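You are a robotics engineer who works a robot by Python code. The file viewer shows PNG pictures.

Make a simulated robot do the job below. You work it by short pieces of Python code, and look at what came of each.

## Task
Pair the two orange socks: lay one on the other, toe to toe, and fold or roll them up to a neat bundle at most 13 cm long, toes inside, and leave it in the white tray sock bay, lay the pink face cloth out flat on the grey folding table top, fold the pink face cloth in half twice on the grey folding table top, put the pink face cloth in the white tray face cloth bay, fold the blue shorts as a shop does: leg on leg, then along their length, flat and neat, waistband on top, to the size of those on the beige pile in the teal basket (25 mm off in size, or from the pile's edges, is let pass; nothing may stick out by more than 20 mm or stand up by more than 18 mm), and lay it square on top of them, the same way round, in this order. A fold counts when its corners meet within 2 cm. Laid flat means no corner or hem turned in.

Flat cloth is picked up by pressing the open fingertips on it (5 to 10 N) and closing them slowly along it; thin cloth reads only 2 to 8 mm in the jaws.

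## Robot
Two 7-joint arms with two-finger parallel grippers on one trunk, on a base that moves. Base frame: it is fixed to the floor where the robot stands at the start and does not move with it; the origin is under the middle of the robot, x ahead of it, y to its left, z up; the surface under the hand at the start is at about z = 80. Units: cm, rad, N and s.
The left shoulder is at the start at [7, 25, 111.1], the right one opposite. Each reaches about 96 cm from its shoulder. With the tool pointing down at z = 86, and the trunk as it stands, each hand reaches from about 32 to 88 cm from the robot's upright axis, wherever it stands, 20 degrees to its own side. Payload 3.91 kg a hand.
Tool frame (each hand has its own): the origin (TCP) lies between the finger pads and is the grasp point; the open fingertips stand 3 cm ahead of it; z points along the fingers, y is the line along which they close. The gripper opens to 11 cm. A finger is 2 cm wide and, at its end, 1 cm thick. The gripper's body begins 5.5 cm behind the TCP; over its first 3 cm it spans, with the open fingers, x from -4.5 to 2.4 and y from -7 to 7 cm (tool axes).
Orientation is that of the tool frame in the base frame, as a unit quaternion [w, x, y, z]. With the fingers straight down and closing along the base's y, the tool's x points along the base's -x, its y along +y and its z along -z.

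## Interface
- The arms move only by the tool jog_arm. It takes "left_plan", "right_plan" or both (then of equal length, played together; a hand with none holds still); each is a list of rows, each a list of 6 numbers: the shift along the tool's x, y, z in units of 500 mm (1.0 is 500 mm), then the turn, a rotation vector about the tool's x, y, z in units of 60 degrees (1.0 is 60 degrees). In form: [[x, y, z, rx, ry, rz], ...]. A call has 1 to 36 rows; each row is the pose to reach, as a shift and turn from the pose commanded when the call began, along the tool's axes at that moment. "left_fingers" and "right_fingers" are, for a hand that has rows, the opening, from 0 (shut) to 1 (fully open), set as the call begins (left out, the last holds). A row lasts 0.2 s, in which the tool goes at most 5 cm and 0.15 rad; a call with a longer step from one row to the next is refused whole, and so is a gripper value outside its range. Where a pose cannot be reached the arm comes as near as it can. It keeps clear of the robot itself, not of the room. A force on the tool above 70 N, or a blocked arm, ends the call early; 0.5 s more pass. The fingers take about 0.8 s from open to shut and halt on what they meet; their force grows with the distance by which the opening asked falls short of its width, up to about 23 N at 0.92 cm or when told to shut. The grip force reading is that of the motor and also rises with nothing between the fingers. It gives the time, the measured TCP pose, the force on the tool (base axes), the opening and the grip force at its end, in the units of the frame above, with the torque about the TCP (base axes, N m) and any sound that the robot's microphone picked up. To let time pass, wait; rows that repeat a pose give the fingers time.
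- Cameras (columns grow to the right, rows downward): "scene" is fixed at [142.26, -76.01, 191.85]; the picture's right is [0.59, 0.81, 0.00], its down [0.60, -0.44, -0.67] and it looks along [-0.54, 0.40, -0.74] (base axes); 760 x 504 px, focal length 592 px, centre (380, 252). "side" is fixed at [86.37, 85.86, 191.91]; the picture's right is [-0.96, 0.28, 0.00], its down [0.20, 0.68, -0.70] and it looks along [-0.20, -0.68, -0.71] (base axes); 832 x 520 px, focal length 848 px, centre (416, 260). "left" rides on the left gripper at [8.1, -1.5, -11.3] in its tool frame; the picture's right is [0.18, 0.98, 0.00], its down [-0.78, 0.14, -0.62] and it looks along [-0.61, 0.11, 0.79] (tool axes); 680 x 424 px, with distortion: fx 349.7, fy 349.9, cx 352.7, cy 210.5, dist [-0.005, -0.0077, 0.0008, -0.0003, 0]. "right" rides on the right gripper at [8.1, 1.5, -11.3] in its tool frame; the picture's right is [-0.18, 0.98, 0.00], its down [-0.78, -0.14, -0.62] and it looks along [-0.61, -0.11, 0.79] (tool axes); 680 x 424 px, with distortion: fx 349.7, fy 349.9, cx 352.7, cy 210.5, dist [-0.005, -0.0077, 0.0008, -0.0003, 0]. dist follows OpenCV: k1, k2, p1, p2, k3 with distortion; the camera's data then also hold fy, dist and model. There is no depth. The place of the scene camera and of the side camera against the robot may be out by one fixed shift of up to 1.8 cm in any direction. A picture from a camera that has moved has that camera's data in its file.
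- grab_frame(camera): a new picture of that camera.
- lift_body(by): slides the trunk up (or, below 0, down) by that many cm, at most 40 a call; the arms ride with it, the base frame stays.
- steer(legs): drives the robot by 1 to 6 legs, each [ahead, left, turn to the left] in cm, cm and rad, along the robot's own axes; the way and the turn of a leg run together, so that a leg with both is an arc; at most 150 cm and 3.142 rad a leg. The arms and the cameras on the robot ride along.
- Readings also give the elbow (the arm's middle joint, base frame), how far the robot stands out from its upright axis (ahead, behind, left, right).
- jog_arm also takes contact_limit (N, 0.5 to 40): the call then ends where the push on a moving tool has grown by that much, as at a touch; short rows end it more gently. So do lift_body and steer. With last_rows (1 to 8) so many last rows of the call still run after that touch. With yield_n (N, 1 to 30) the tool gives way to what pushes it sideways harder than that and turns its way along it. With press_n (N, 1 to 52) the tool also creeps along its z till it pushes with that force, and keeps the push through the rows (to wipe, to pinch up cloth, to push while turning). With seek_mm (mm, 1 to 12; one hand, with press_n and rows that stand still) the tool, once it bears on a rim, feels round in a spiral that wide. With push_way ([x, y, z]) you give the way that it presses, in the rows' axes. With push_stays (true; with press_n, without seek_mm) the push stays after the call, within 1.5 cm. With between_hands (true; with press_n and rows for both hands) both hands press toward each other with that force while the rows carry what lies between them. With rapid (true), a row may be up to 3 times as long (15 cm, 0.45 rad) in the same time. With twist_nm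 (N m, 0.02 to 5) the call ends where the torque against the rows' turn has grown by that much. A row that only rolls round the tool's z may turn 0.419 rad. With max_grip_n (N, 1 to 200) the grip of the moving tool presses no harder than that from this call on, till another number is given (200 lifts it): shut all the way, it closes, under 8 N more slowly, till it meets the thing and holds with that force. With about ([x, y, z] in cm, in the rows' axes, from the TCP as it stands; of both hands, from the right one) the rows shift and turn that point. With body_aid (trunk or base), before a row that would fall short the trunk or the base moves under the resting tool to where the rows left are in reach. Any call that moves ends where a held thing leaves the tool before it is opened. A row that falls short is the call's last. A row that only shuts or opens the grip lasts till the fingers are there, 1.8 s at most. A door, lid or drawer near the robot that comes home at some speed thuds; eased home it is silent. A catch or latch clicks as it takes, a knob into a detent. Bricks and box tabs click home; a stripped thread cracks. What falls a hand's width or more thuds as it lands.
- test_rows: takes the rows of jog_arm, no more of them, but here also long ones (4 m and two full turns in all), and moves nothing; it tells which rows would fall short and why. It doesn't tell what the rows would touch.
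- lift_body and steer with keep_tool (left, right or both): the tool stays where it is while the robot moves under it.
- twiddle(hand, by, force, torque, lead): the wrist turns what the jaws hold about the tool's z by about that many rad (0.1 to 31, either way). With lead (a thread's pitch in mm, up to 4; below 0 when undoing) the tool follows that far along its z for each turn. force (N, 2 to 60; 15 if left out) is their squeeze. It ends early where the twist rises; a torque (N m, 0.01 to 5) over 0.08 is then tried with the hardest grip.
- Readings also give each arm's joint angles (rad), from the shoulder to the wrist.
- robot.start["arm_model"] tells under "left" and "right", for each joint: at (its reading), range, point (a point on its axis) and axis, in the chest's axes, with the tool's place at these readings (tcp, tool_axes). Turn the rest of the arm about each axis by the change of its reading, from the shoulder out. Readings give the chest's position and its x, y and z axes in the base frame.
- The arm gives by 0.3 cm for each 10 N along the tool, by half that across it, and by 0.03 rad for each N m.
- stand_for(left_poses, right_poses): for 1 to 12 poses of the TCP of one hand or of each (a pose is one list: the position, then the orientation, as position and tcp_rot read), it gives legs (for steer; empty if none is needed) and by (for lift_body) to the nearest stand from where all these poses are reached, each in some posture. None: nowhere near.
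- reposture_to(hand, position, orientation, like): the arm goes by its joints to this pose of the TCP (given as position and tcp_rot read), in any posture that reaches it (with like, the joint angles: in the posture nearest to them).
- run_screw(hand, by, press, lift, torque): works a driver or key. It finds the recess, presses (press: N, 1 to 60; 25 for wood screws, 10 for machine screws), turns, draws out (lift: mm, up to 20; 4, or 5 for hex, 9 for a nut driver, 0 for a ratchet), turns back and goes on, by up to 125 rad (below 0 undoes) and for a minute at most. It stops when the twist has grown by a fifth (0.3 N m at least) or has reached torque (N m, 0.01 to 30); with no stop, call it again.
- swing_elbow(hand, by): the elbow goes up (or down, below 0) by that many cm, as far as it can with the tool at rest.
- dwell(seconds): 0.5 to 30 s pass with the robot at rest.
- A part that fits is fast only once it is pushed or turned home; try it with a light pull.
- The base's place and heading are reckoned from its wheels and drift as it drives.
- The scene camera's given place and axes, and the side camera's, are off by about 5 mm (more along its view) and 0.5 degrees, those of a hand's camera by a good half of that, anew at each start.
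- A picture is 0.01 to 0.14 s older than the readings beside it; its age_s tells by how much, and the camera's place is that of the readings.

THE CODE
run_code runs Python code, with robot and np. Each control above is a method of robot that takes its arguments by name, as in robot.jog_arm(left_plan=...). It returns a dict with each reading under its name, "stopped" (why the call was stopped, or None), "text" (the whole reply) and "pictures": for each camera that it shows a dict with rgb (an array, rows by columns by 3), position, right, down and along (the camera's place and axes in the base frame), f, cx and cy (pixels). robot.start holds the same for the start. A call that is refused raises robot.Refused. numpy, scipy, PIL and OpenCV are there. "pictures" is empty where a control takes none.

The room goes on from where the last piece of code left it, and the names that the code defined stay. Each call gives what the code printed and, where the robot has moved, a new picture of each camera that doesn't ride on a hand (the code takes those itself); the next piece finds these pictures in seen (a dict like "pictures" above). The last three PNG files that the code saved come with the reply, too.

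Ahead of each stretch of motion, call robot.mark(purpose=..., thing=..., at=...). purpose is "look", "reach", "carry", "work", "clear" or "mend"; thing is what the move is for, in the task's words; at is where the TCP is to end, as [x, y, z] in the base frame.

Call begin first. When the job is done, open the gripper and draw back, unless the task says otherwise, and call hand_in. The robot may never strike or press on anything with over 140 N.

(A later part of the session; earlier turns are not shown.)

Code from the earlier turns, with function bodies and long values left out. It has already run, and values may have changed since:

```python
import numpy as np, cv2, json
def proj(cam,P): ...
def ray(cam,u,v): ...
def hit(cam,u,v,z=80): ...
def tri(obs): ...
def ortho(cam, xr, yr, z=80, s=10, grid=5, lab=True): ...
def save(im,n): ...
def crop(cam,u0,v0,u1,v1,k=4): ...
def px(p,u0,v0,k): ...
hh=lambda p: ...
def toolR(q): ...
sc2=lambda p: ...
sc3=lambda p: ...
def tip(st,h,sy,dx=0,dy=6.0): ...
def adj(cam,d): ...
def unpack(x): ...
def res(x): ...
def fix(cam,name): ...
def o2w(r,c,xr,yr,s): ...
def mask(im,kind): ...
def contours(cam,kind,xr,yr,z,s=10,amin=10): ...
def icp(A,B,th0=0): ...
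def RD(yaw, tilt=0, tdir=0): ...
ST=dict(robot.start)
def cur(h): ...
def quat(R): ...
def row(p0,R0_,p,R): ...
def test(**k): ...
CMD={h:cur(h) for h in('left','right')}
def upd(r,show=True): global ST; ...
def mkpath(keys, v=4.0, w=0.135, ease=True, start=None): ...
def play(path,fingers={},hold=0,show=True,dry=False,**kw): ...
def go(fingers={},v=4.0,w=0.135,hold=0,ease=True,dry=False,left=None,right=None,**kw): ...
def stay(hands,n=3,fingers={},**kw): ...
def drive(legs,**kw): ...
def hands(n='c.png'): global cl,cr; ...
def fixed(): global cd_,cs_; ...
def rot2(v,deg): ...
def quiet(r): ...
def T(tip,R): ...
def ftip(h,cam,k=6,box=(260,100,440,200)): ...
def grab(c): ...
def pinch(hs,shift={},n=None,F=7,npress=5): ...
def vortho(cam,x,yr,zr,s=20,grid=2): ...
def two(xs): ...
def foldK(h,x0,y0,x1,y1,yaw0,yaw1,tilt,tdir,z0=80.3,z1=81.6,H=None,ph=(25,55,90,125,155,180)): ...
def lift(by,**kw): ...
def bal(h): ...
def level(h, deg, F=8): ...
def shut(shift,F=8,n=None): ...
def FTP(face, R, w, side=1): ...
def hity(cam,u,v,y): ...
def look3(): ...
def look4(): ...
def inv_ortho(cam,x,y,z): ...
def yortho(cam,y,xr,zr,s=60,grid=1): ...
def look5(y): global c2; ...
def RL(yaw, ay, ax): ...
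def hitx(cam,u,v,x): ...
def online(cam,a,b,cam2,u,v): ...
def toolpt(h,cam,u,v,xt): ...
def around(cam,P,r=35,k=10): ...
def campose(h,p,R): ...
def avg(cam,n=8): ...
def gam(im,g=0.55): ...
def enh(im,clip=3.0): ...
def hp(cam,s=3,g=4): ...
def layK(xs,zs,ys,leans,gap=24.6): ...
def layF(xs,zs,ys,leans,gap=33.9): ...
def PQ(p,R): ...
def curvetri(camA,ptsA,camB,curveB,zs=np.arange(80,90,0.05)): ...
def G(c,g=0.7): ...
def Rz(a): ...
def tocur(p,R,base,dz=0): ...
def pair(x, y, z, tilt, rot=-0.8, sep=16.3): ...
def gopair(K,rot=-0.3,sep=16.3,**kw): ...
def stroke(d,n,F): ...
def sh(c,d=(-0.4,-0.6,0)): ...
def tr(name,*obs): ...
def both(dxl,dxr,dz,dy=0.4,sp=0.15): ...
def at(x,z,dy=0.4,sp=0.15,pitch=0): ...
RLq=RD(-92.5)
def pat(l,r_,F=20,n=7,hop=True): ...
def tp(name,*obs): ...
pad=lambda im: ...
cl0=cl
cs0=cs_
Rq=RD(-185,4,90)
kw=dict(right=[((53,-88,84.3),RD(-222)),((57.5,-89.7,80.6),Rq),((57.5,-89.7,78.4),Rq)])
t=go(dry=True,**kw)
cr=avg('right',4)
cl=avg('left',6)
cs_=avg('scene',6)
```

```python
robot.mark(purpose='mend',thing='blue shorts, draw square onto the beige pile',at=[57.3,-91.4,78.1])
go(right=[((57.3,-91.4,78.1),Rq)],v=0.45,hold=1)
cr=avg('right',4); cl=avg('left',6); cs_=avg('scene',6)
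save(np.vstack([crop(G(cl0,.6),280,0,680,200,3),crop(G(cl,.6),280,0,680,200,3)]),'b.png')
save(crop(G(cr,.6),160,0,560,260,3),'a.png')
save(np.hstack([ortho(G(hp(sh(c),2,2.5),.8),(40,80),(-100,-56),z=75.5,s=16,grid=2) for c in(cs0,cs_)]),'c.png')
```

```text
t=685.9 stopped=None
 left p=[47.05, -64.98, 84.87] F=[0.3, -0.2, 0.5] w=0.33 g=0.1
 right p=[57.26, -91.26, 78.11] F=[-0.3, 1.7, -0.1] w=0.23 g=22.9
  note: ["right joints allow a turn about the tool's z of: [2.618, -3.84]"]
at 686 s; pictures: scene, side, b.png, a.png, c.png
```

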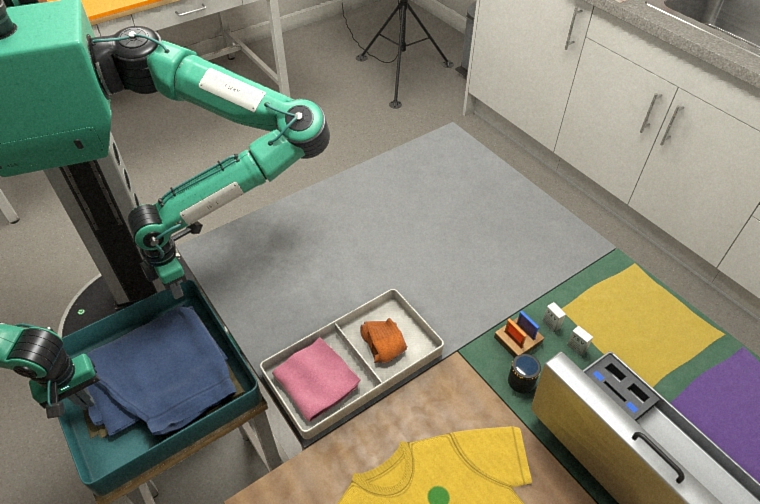

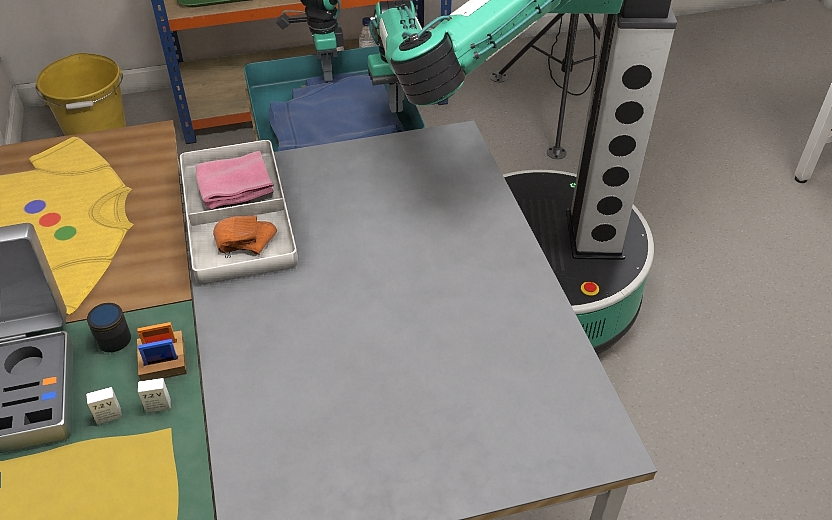

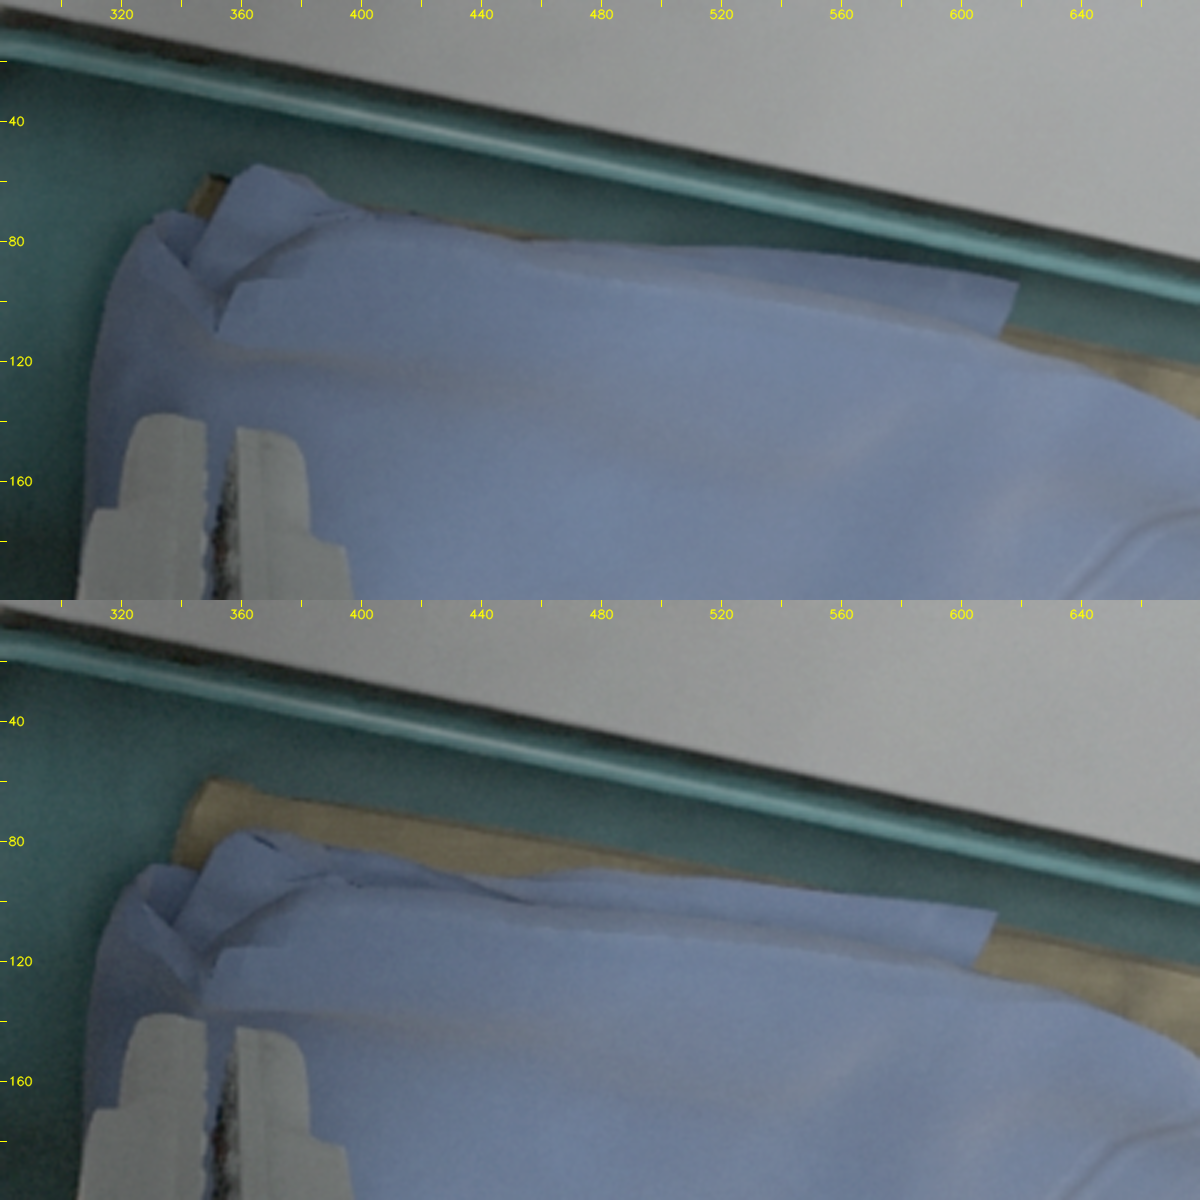

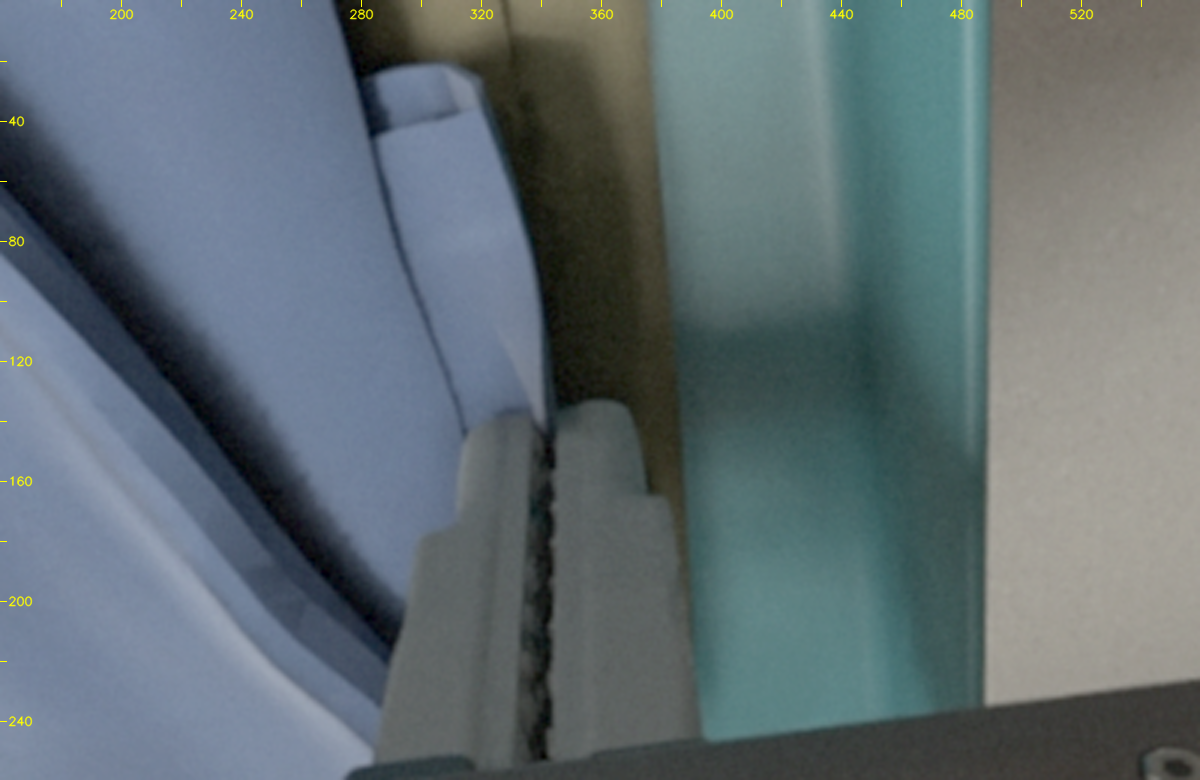

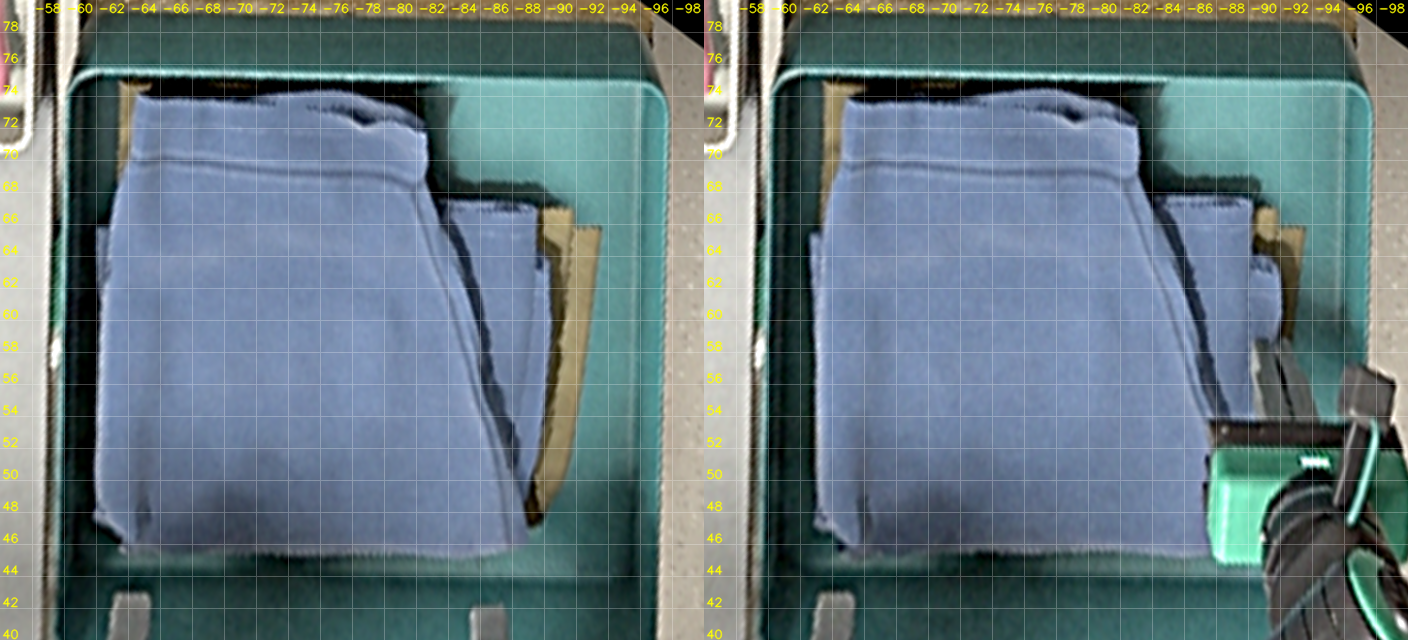

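```python
cs1=cs_; cr1=cr
robot.mark(purpose='mend',thing='blue shorts, hold the upper leg and waist half down',at=[65.4,-77.3,77.8])
kw=dict(left=[((60,-73.8,83.3),RLq),((65.4,-77.3,80.6),RLq),((65.4,-77.3,78.6),RLq)])
t=go(dry=True,**kw); assert 'every row' in t['text']
go(v=2.8,**kw)
r=stay(['left'],5,press_n=9,push_stays=True)
cr=avg('right',4); cl=avg('left',6); cs_=avg('scene',6)
save(np.hstack([G(cl,.6)['rgb'],G(cr,.6)['rgb']]),'a.png')
save(crop(G(cl,.6),200,0,520,200,4),'b.png')
```

```text
8 rows: every row is in reach
t=688.6 stopped=None
 left p=[65.5, -77.19, 78.47] F=[0.3, -0.4, 0.3] w=0.33 g=0.1
 right p=[57.22, -91.31, 78.07] F=[0.3, 1.0, -0.1] w=0.23 g=23.2
  note: ["left joints allow a turn about the tool's z of: [2.618, -3.316]"]
t=689.7 stopped=None
 left p=[65.49, -77.25, 77.58] F=[0.0, 0.2, 7.8] w=0.33 g=0.0
 right p=[57.19, -91.28, 78.08] F=[0.3, 0.7, -0.1] w=0.23 g=22.5
  note: ["left joints allow a turn about the tool's z of: [2.618, -3.316]"]
at 690 s; pictures: scene, side, a.png, b.png
```

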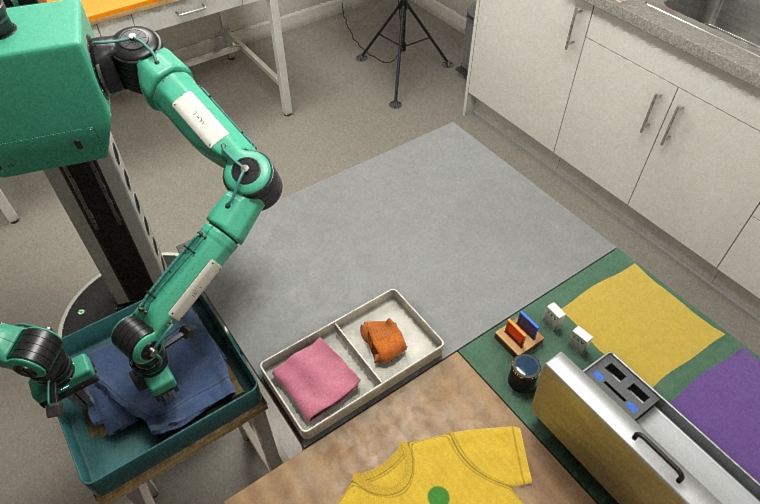

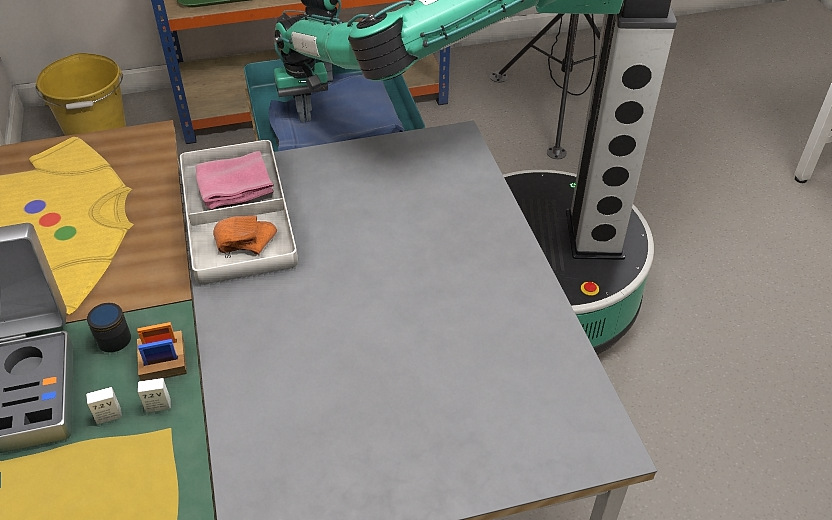

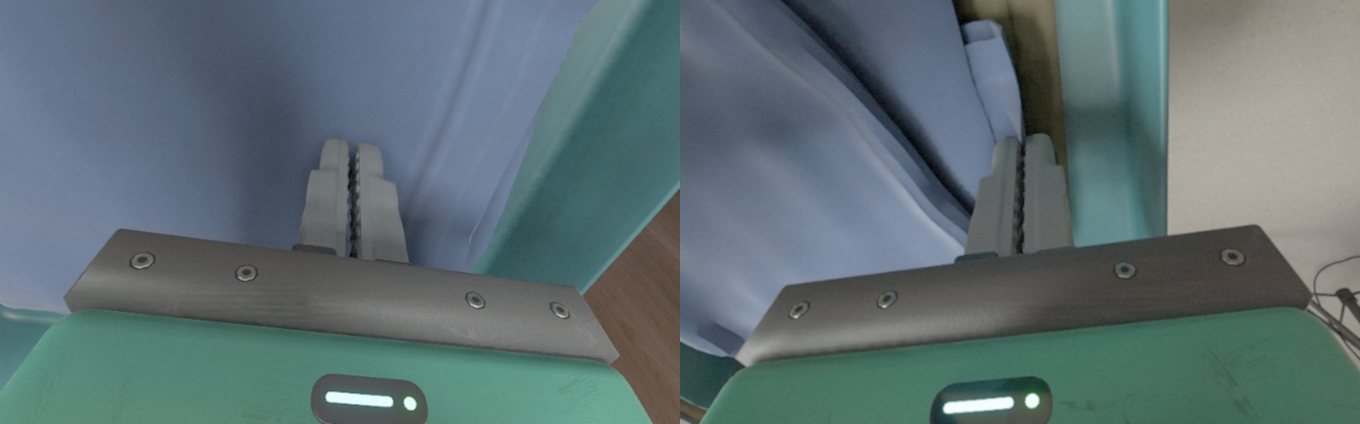

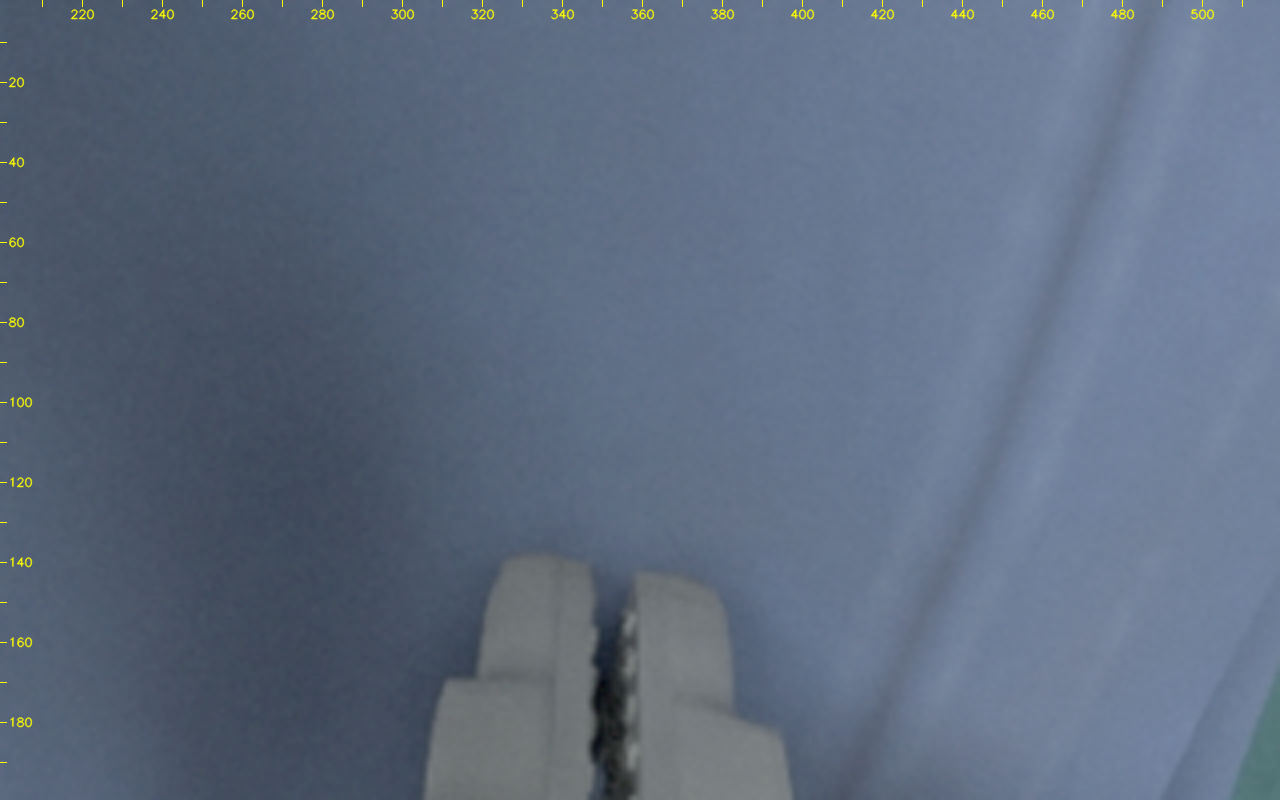

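```python
cs2=cs_; cr2=cr
robot.mark(purpose='mend',thing='blue shorts, bring the lower leg\'s hem corner to the upper one',at=[59.3,-91.0,78.0])
go(right=[((59.3,-91.0,78.0),Rq)],v=0.4,contact_limit=7)
cr=avg('right',4); cs_=avg('scene',8)
save(np.vstack([crop(G(c,.6),0,0,480,380,2) for c in(cr2,cr)]),'a.png')
save(np.hstack([ortho(G(hp(sh(c),2,2.5),.8),(40,80),(-100,-56),z=75.0,s=16,grid=2) for c in(cs2,cs_)]),'c.png')
```

```text
t=691.6 stopped=None
 left p=[65.51, -77.26, 77.56] F=[-0.5, 0.6, 9.1] w=0.33 g=0.2
 right p=[59.22, -90.95, 77.94] F=[-1.3, 0.5, -0.2] w=0.23 g=22.9
  note: ["right joints allow a turn about the tool's z of: [2.269, -3.84]"]
at 692 s; pictures: scene, side, a.png, c.png
```

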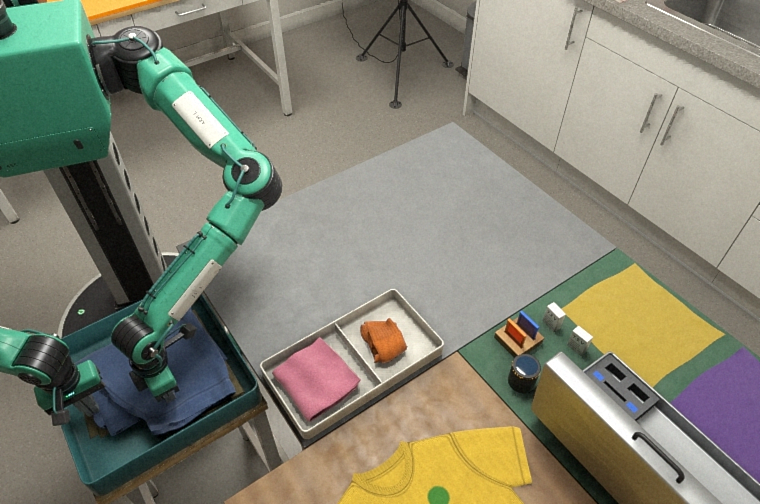

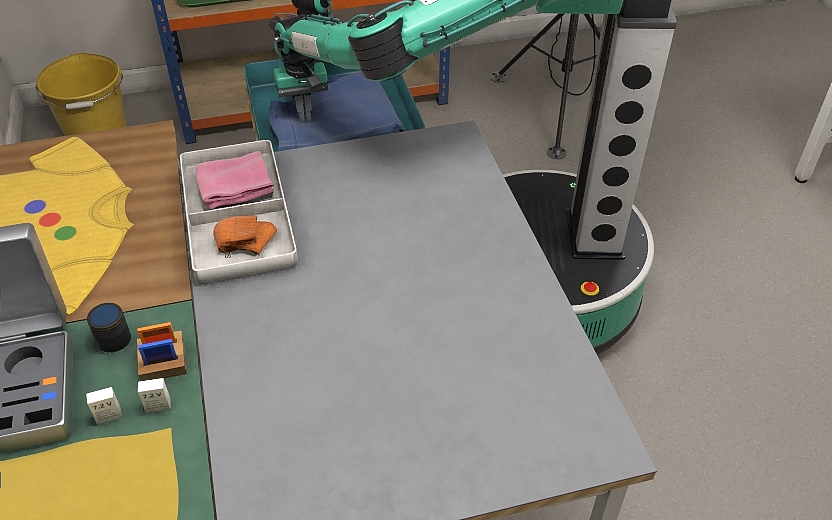

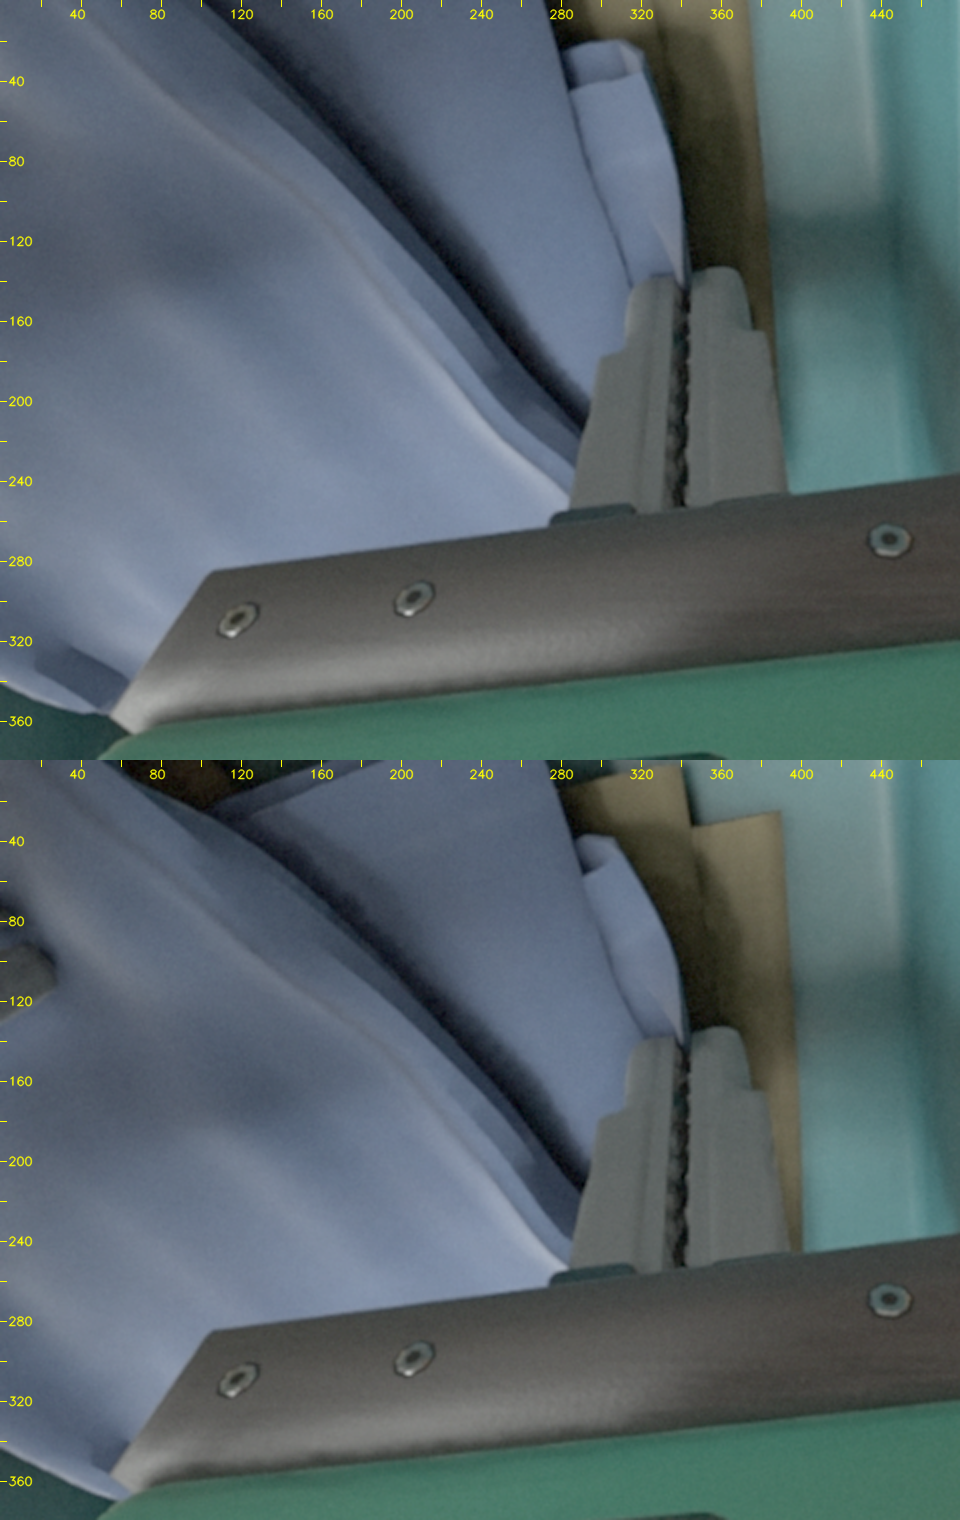

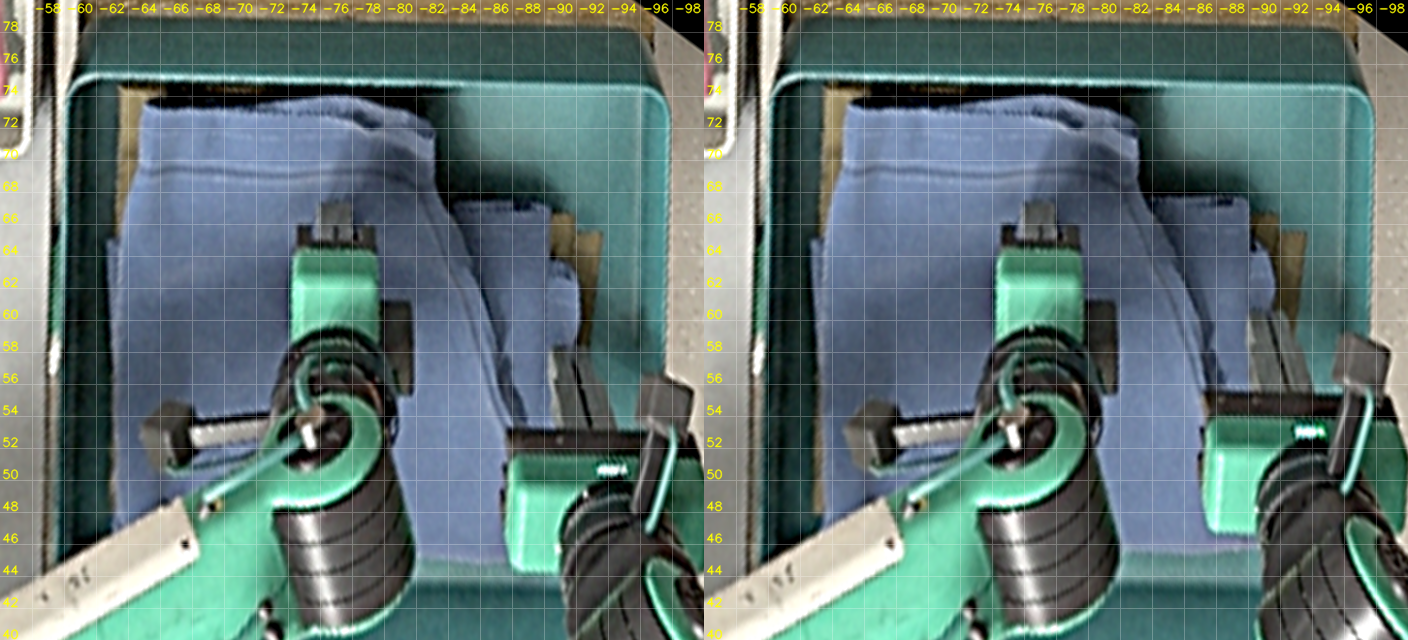

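```python
Rq0=RD(-185)
robot.mark(purpose='mend',thing='blue shorts, lower leg\'s edge forward and flat',at=[60.0,-92.7,77.7])
go(right=[((60.0,-91.0,77.8),Rq)],v=0.4,contact_limit=7)
go(right=[((60.0,-91.45,77.8),RD(-185,2,90)),((60.0,-92.6,77.7),Rq0)],v=0.35,fingers={'right':1.3},max_grip_n=200,contact_limit=8)
cr=avg('right',4); cs_=avg('scene',8)
save(crop(G(cr,.6),100,0,500,260,3),'a.png')
save(np.hstack([ortho(G(hp(sh(c),2,2.5),.8),(40,80),(-100,-56),z=75.0,s=16,grid=2) for c in(cs2,cs_)]),'c.png')
```

```text
t=692.9 stopped=None
 left p=[65.52, -77.26, 77.56] F=[-0.2, 0.3, 9.1] w=0.33 g=0.3
 right p=[59.88, -90.9, 77.84] F=[-1.2, 0.4, -0.2] w=0.23 g=22.7
  note: ["right joints allow a turn about the tool's z of: [2.269, -3.84]"]
t=694.7 stopped=None
 left p=[65.52, -77.27, 77.56] F=[-0.1, 0.5, 9.1] w=0.33 g=0.4
 right p=[59.93, -92.53, 77.7] F=[-0.2, -0.2, 0.1] w=1.32 g=0.0
  note: ["right joints allow a turn about the tool's z of: [2.269, -3.84]"]
at 695 s; pictures: scene, side, a.png, c.png
```

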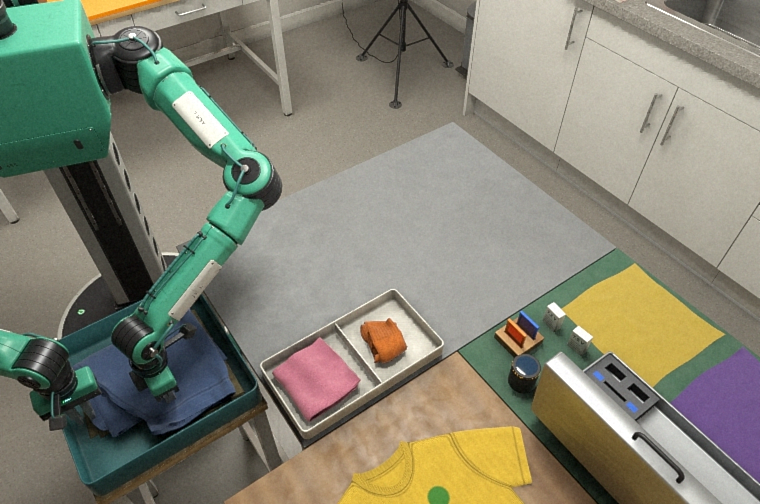

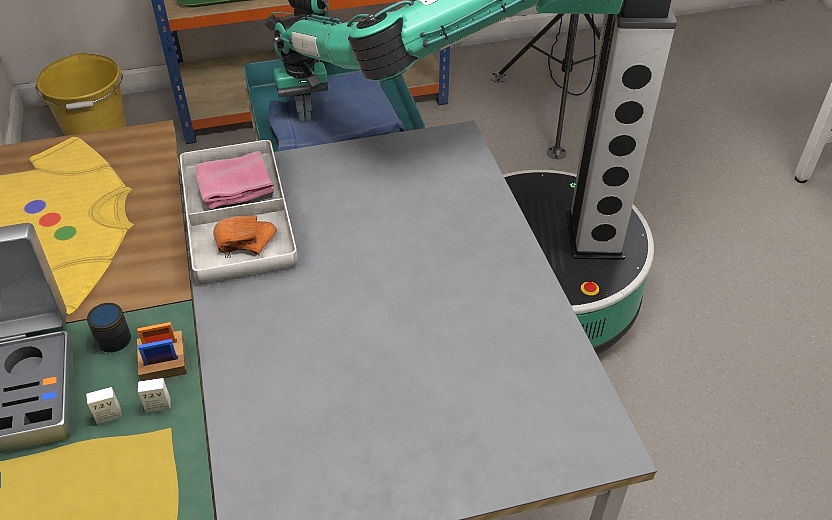

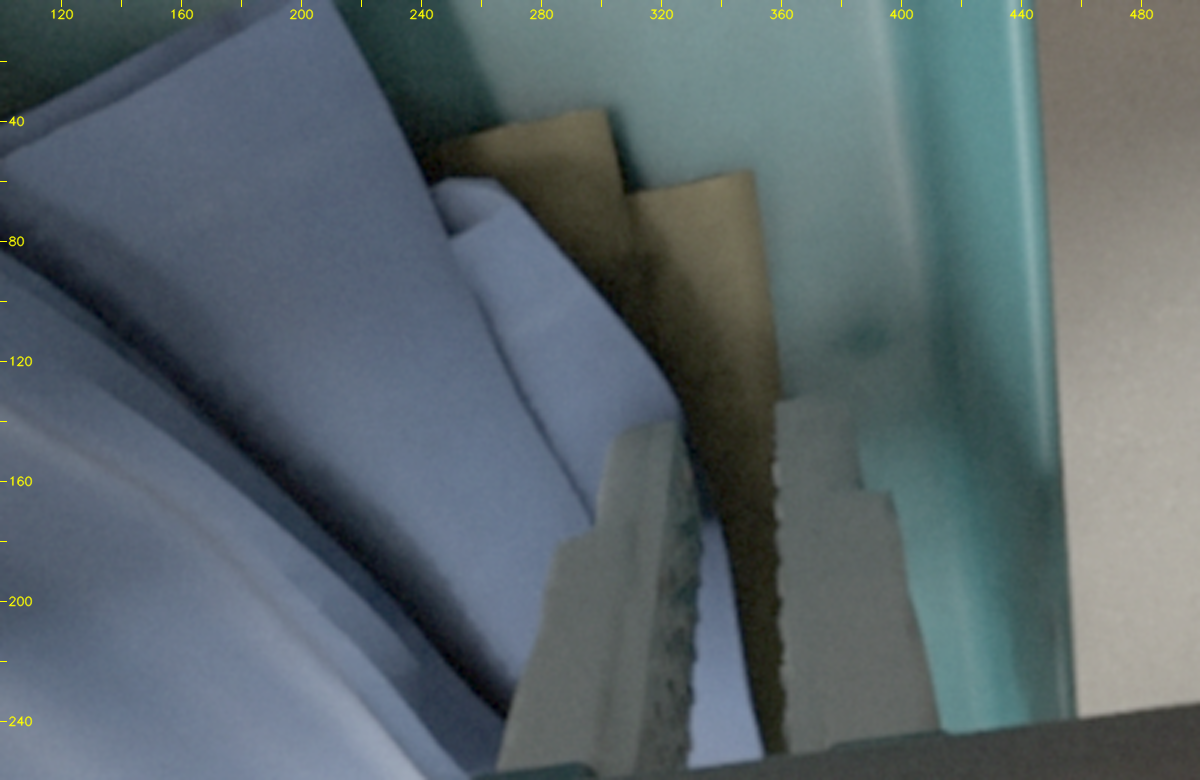

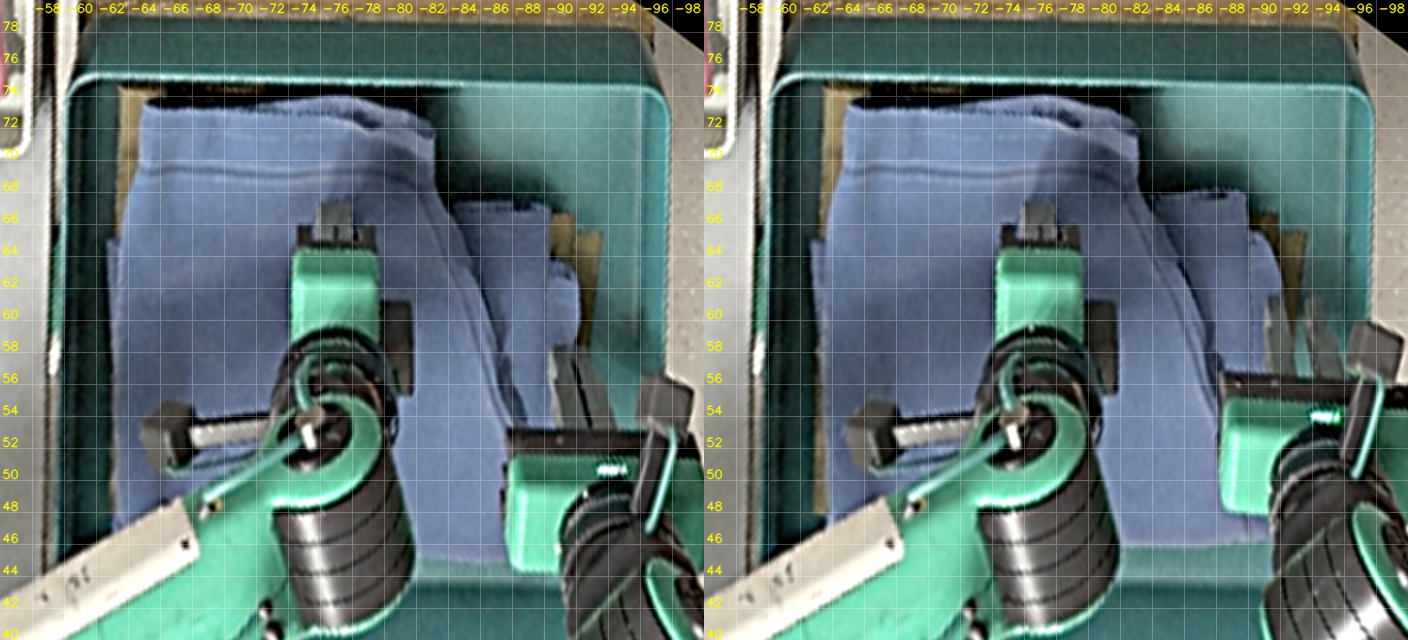

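```python
robot.mark(purpose='mend',thing='blue shorts, hem corners',at=[65.5,-90.8,83.0])
kw=dict(left=[((65.6,-77.0,80.5),RLq),((70.0,-69.5,84.0),RLq)],right=[((60.2,-92.4,80.3),Rq0),((65.5,-90.8,83.0),Rq0)])
t=go(dry=True,**kw); assert 'every row' in t['text']
go(v=2.5,**kw)
cr=avg('right',8); cl=avg('left',8); cs_=avg('scene',8); cd_=avg('side',8)
save(np.hstack([G(cl,.6)['rgb'],G(cr,.6)['rgb']]),'a.png')
save(crop(G(cr,.6),140,0,500,260,4),'b.png')
save(np.hstack([ortho(G(hp(sh(c),2,2.5),.8),(40,80),(-100,-56),z=75.0,s=16,grid=2) for c in(cs0,cs_)]),'c.png')
```

```text
5 rows: every row is in reach
t=696.5 stopped=None
 left p=[70.0, -69.48, 83.83] F=[0.2, -0.4, 0.3] w=0.33 g=0.0
 right p=[65.44, -90.75, 82.96] F=[-0.6, -0.1, -0.4] w=1.32 g=0.0
  note: ["left joints allow a turn about the tool's z of: [2.443, -3.491]", "right joints allow a turn about the tool's z of: [2.269, -3.665]"]
at 696 s; pictures: scene, side, a.png, b.png, c.png
```

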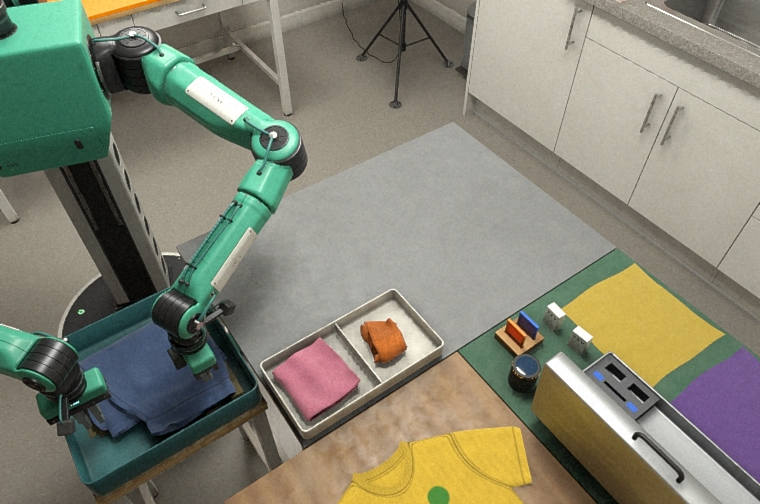

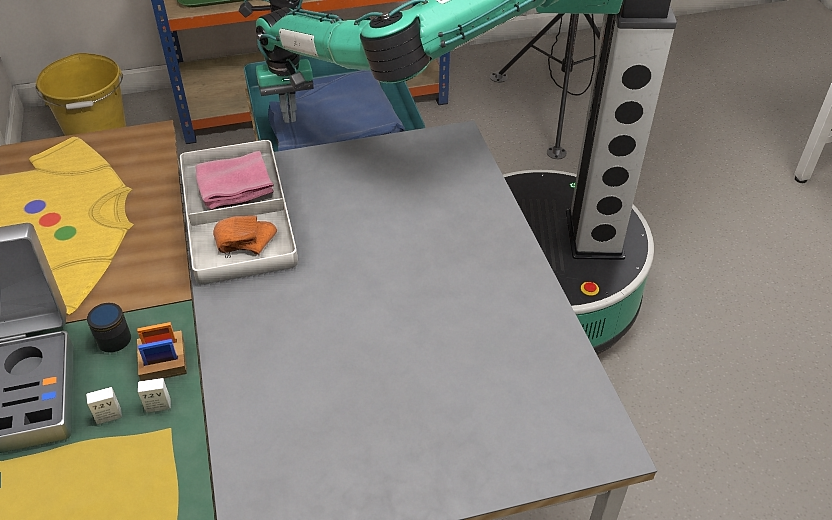

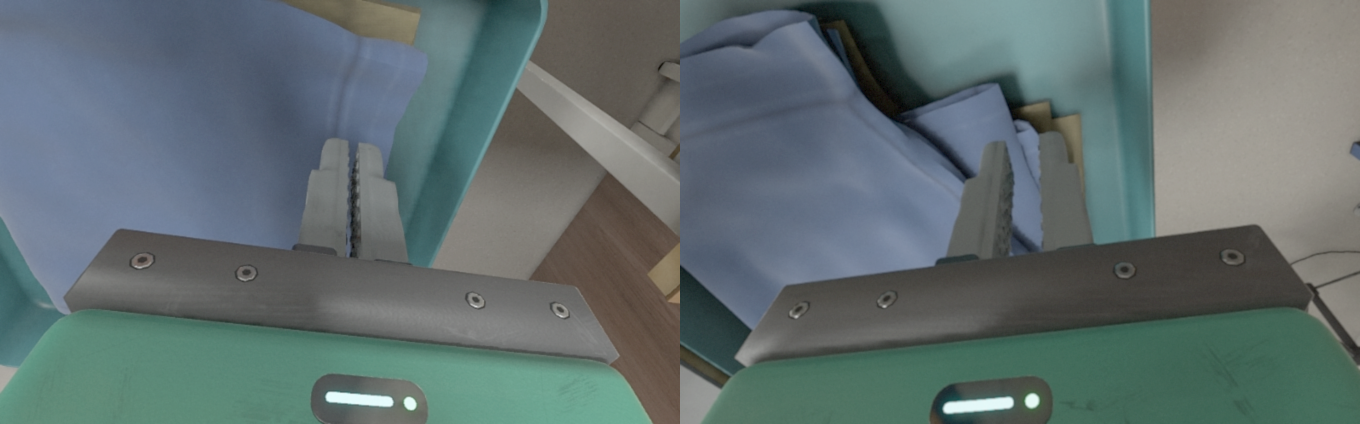

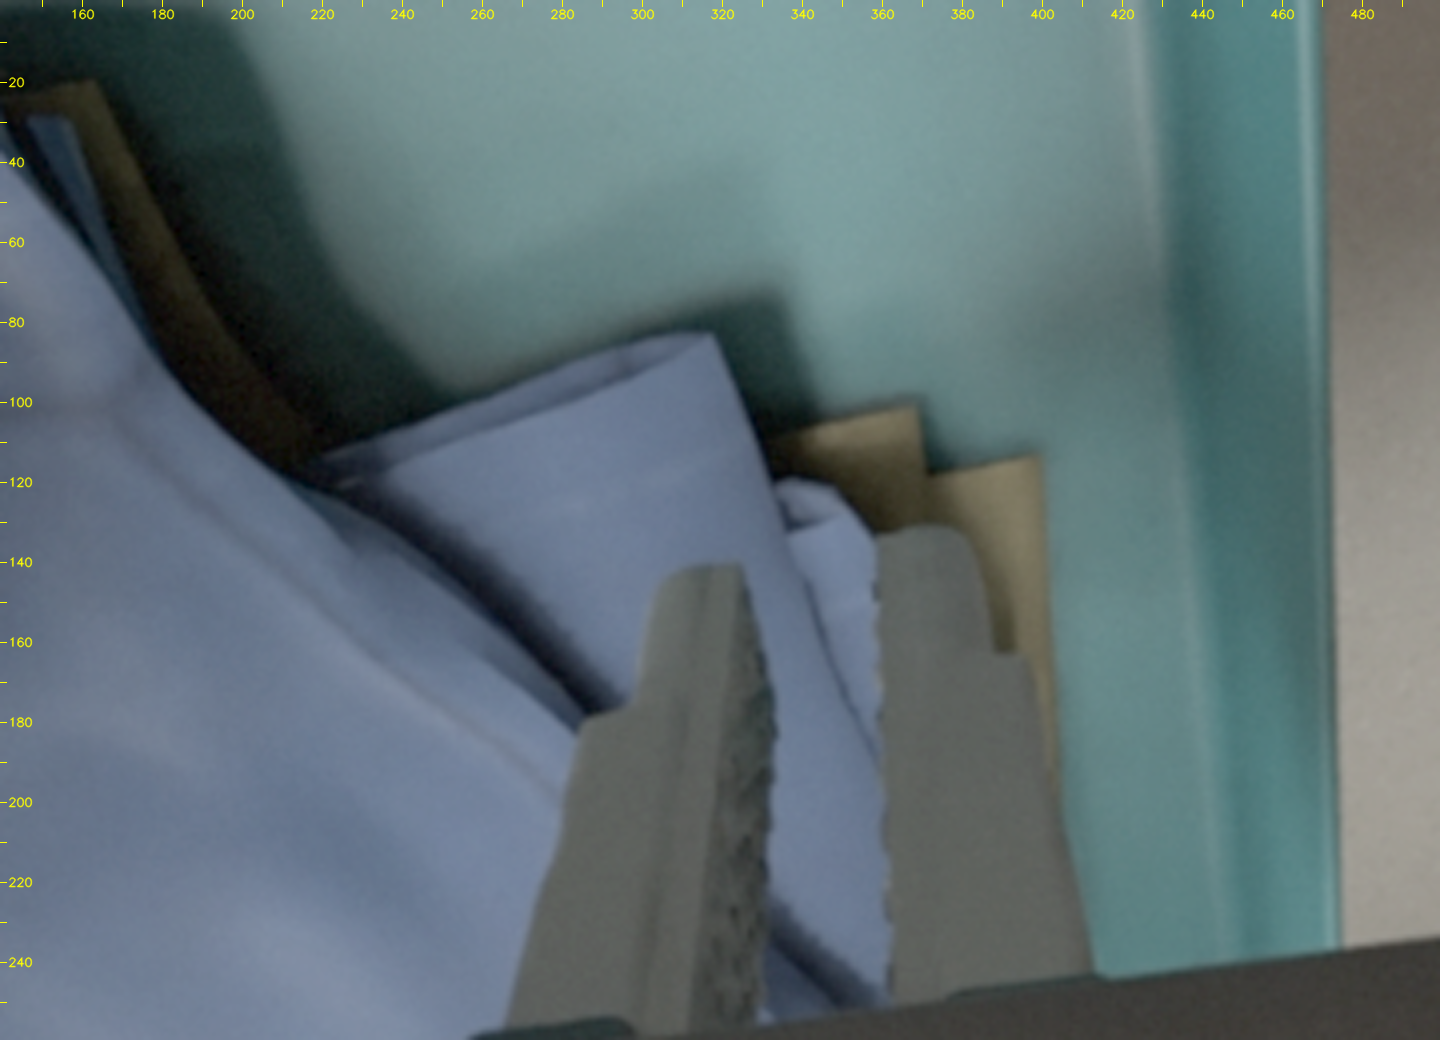

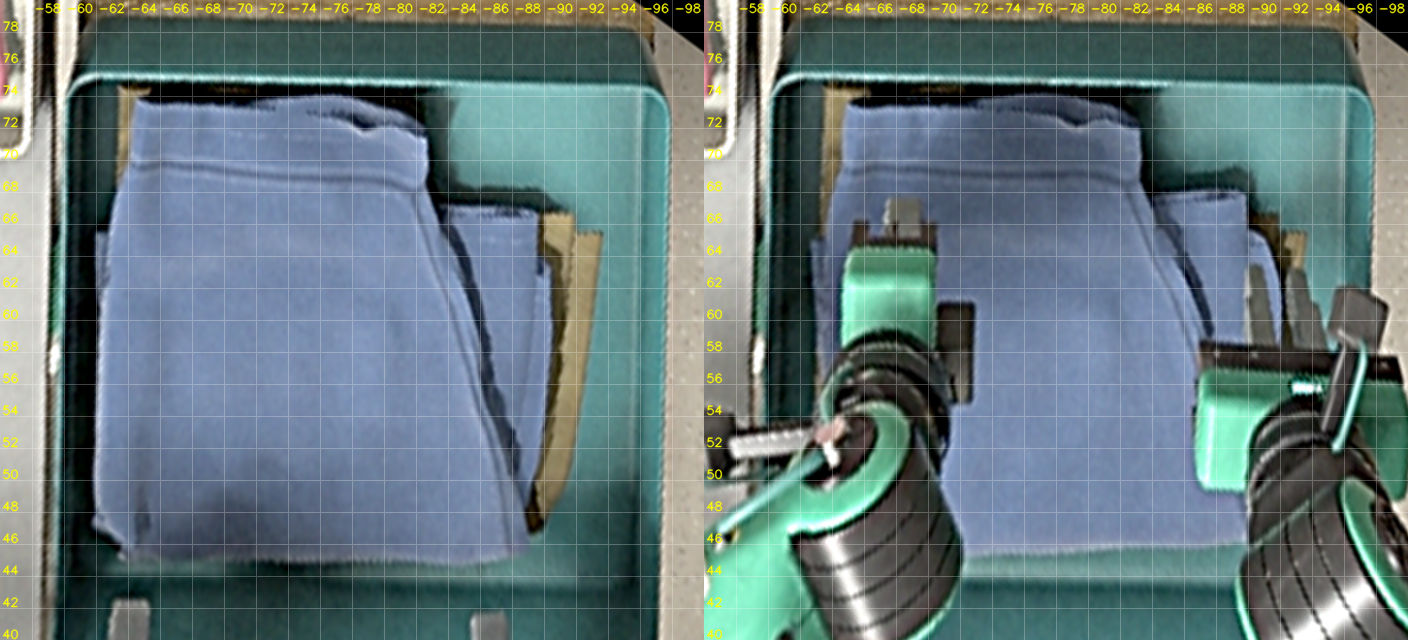

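```python
S=sh(cs_);D=sh(cd_)
for z in (74.5,75,75.5):
    print(z,'upper',hit(cr,317,83,z),'lower',hit(cr,348,123,z),hit(cr,338,119,z),hit(cr,337,132,z))
print('pile',hit(cr,369,101,73.3),hit(cr,399,113,72),hit(cr,163,19,74.1), 'waist',hit(cr,157,29,74.7))
save(crop(G(hp(cs_,2,2.5),.8),70,340,180,450,10),'a.png')
save(crop(G(cr,.6),0,0,240,200,5),'b.png')
save(crop(G(cl,.6),200,0,520,200,4),'c.png')
```

```text
74.5 upper [ 67.47 -89.48  74.5 ] lower [ 64.71 -90.51  74.5 ] [ 65.11 -90.01  74.5 ] [ 64.32 -89.7   74.5 ]
75 upper [ 67.61 -89.58  75.  ] lower [ 64.92 -90.58  75.  ] [ 65.31 -90.09  75.  ] [ 64.54 -89.79  75.  ]
75.5 upper [ 67.75 -89.67  75.5 ] lower [ 65.13 -90.65  75.5 ] [ 65.51 -90.17  75.5 ] [ 64.76 -89.88  75.5 ]
pile [ 65.25 -91.99  73.3 ] [ 63.45 -93.65  72.  ] [ 72.6  -82.75  74.1 ] waist [ 72.29 -82.5   74.7 ]
at 696 s; pictures: a.png, b.png, c.png
```

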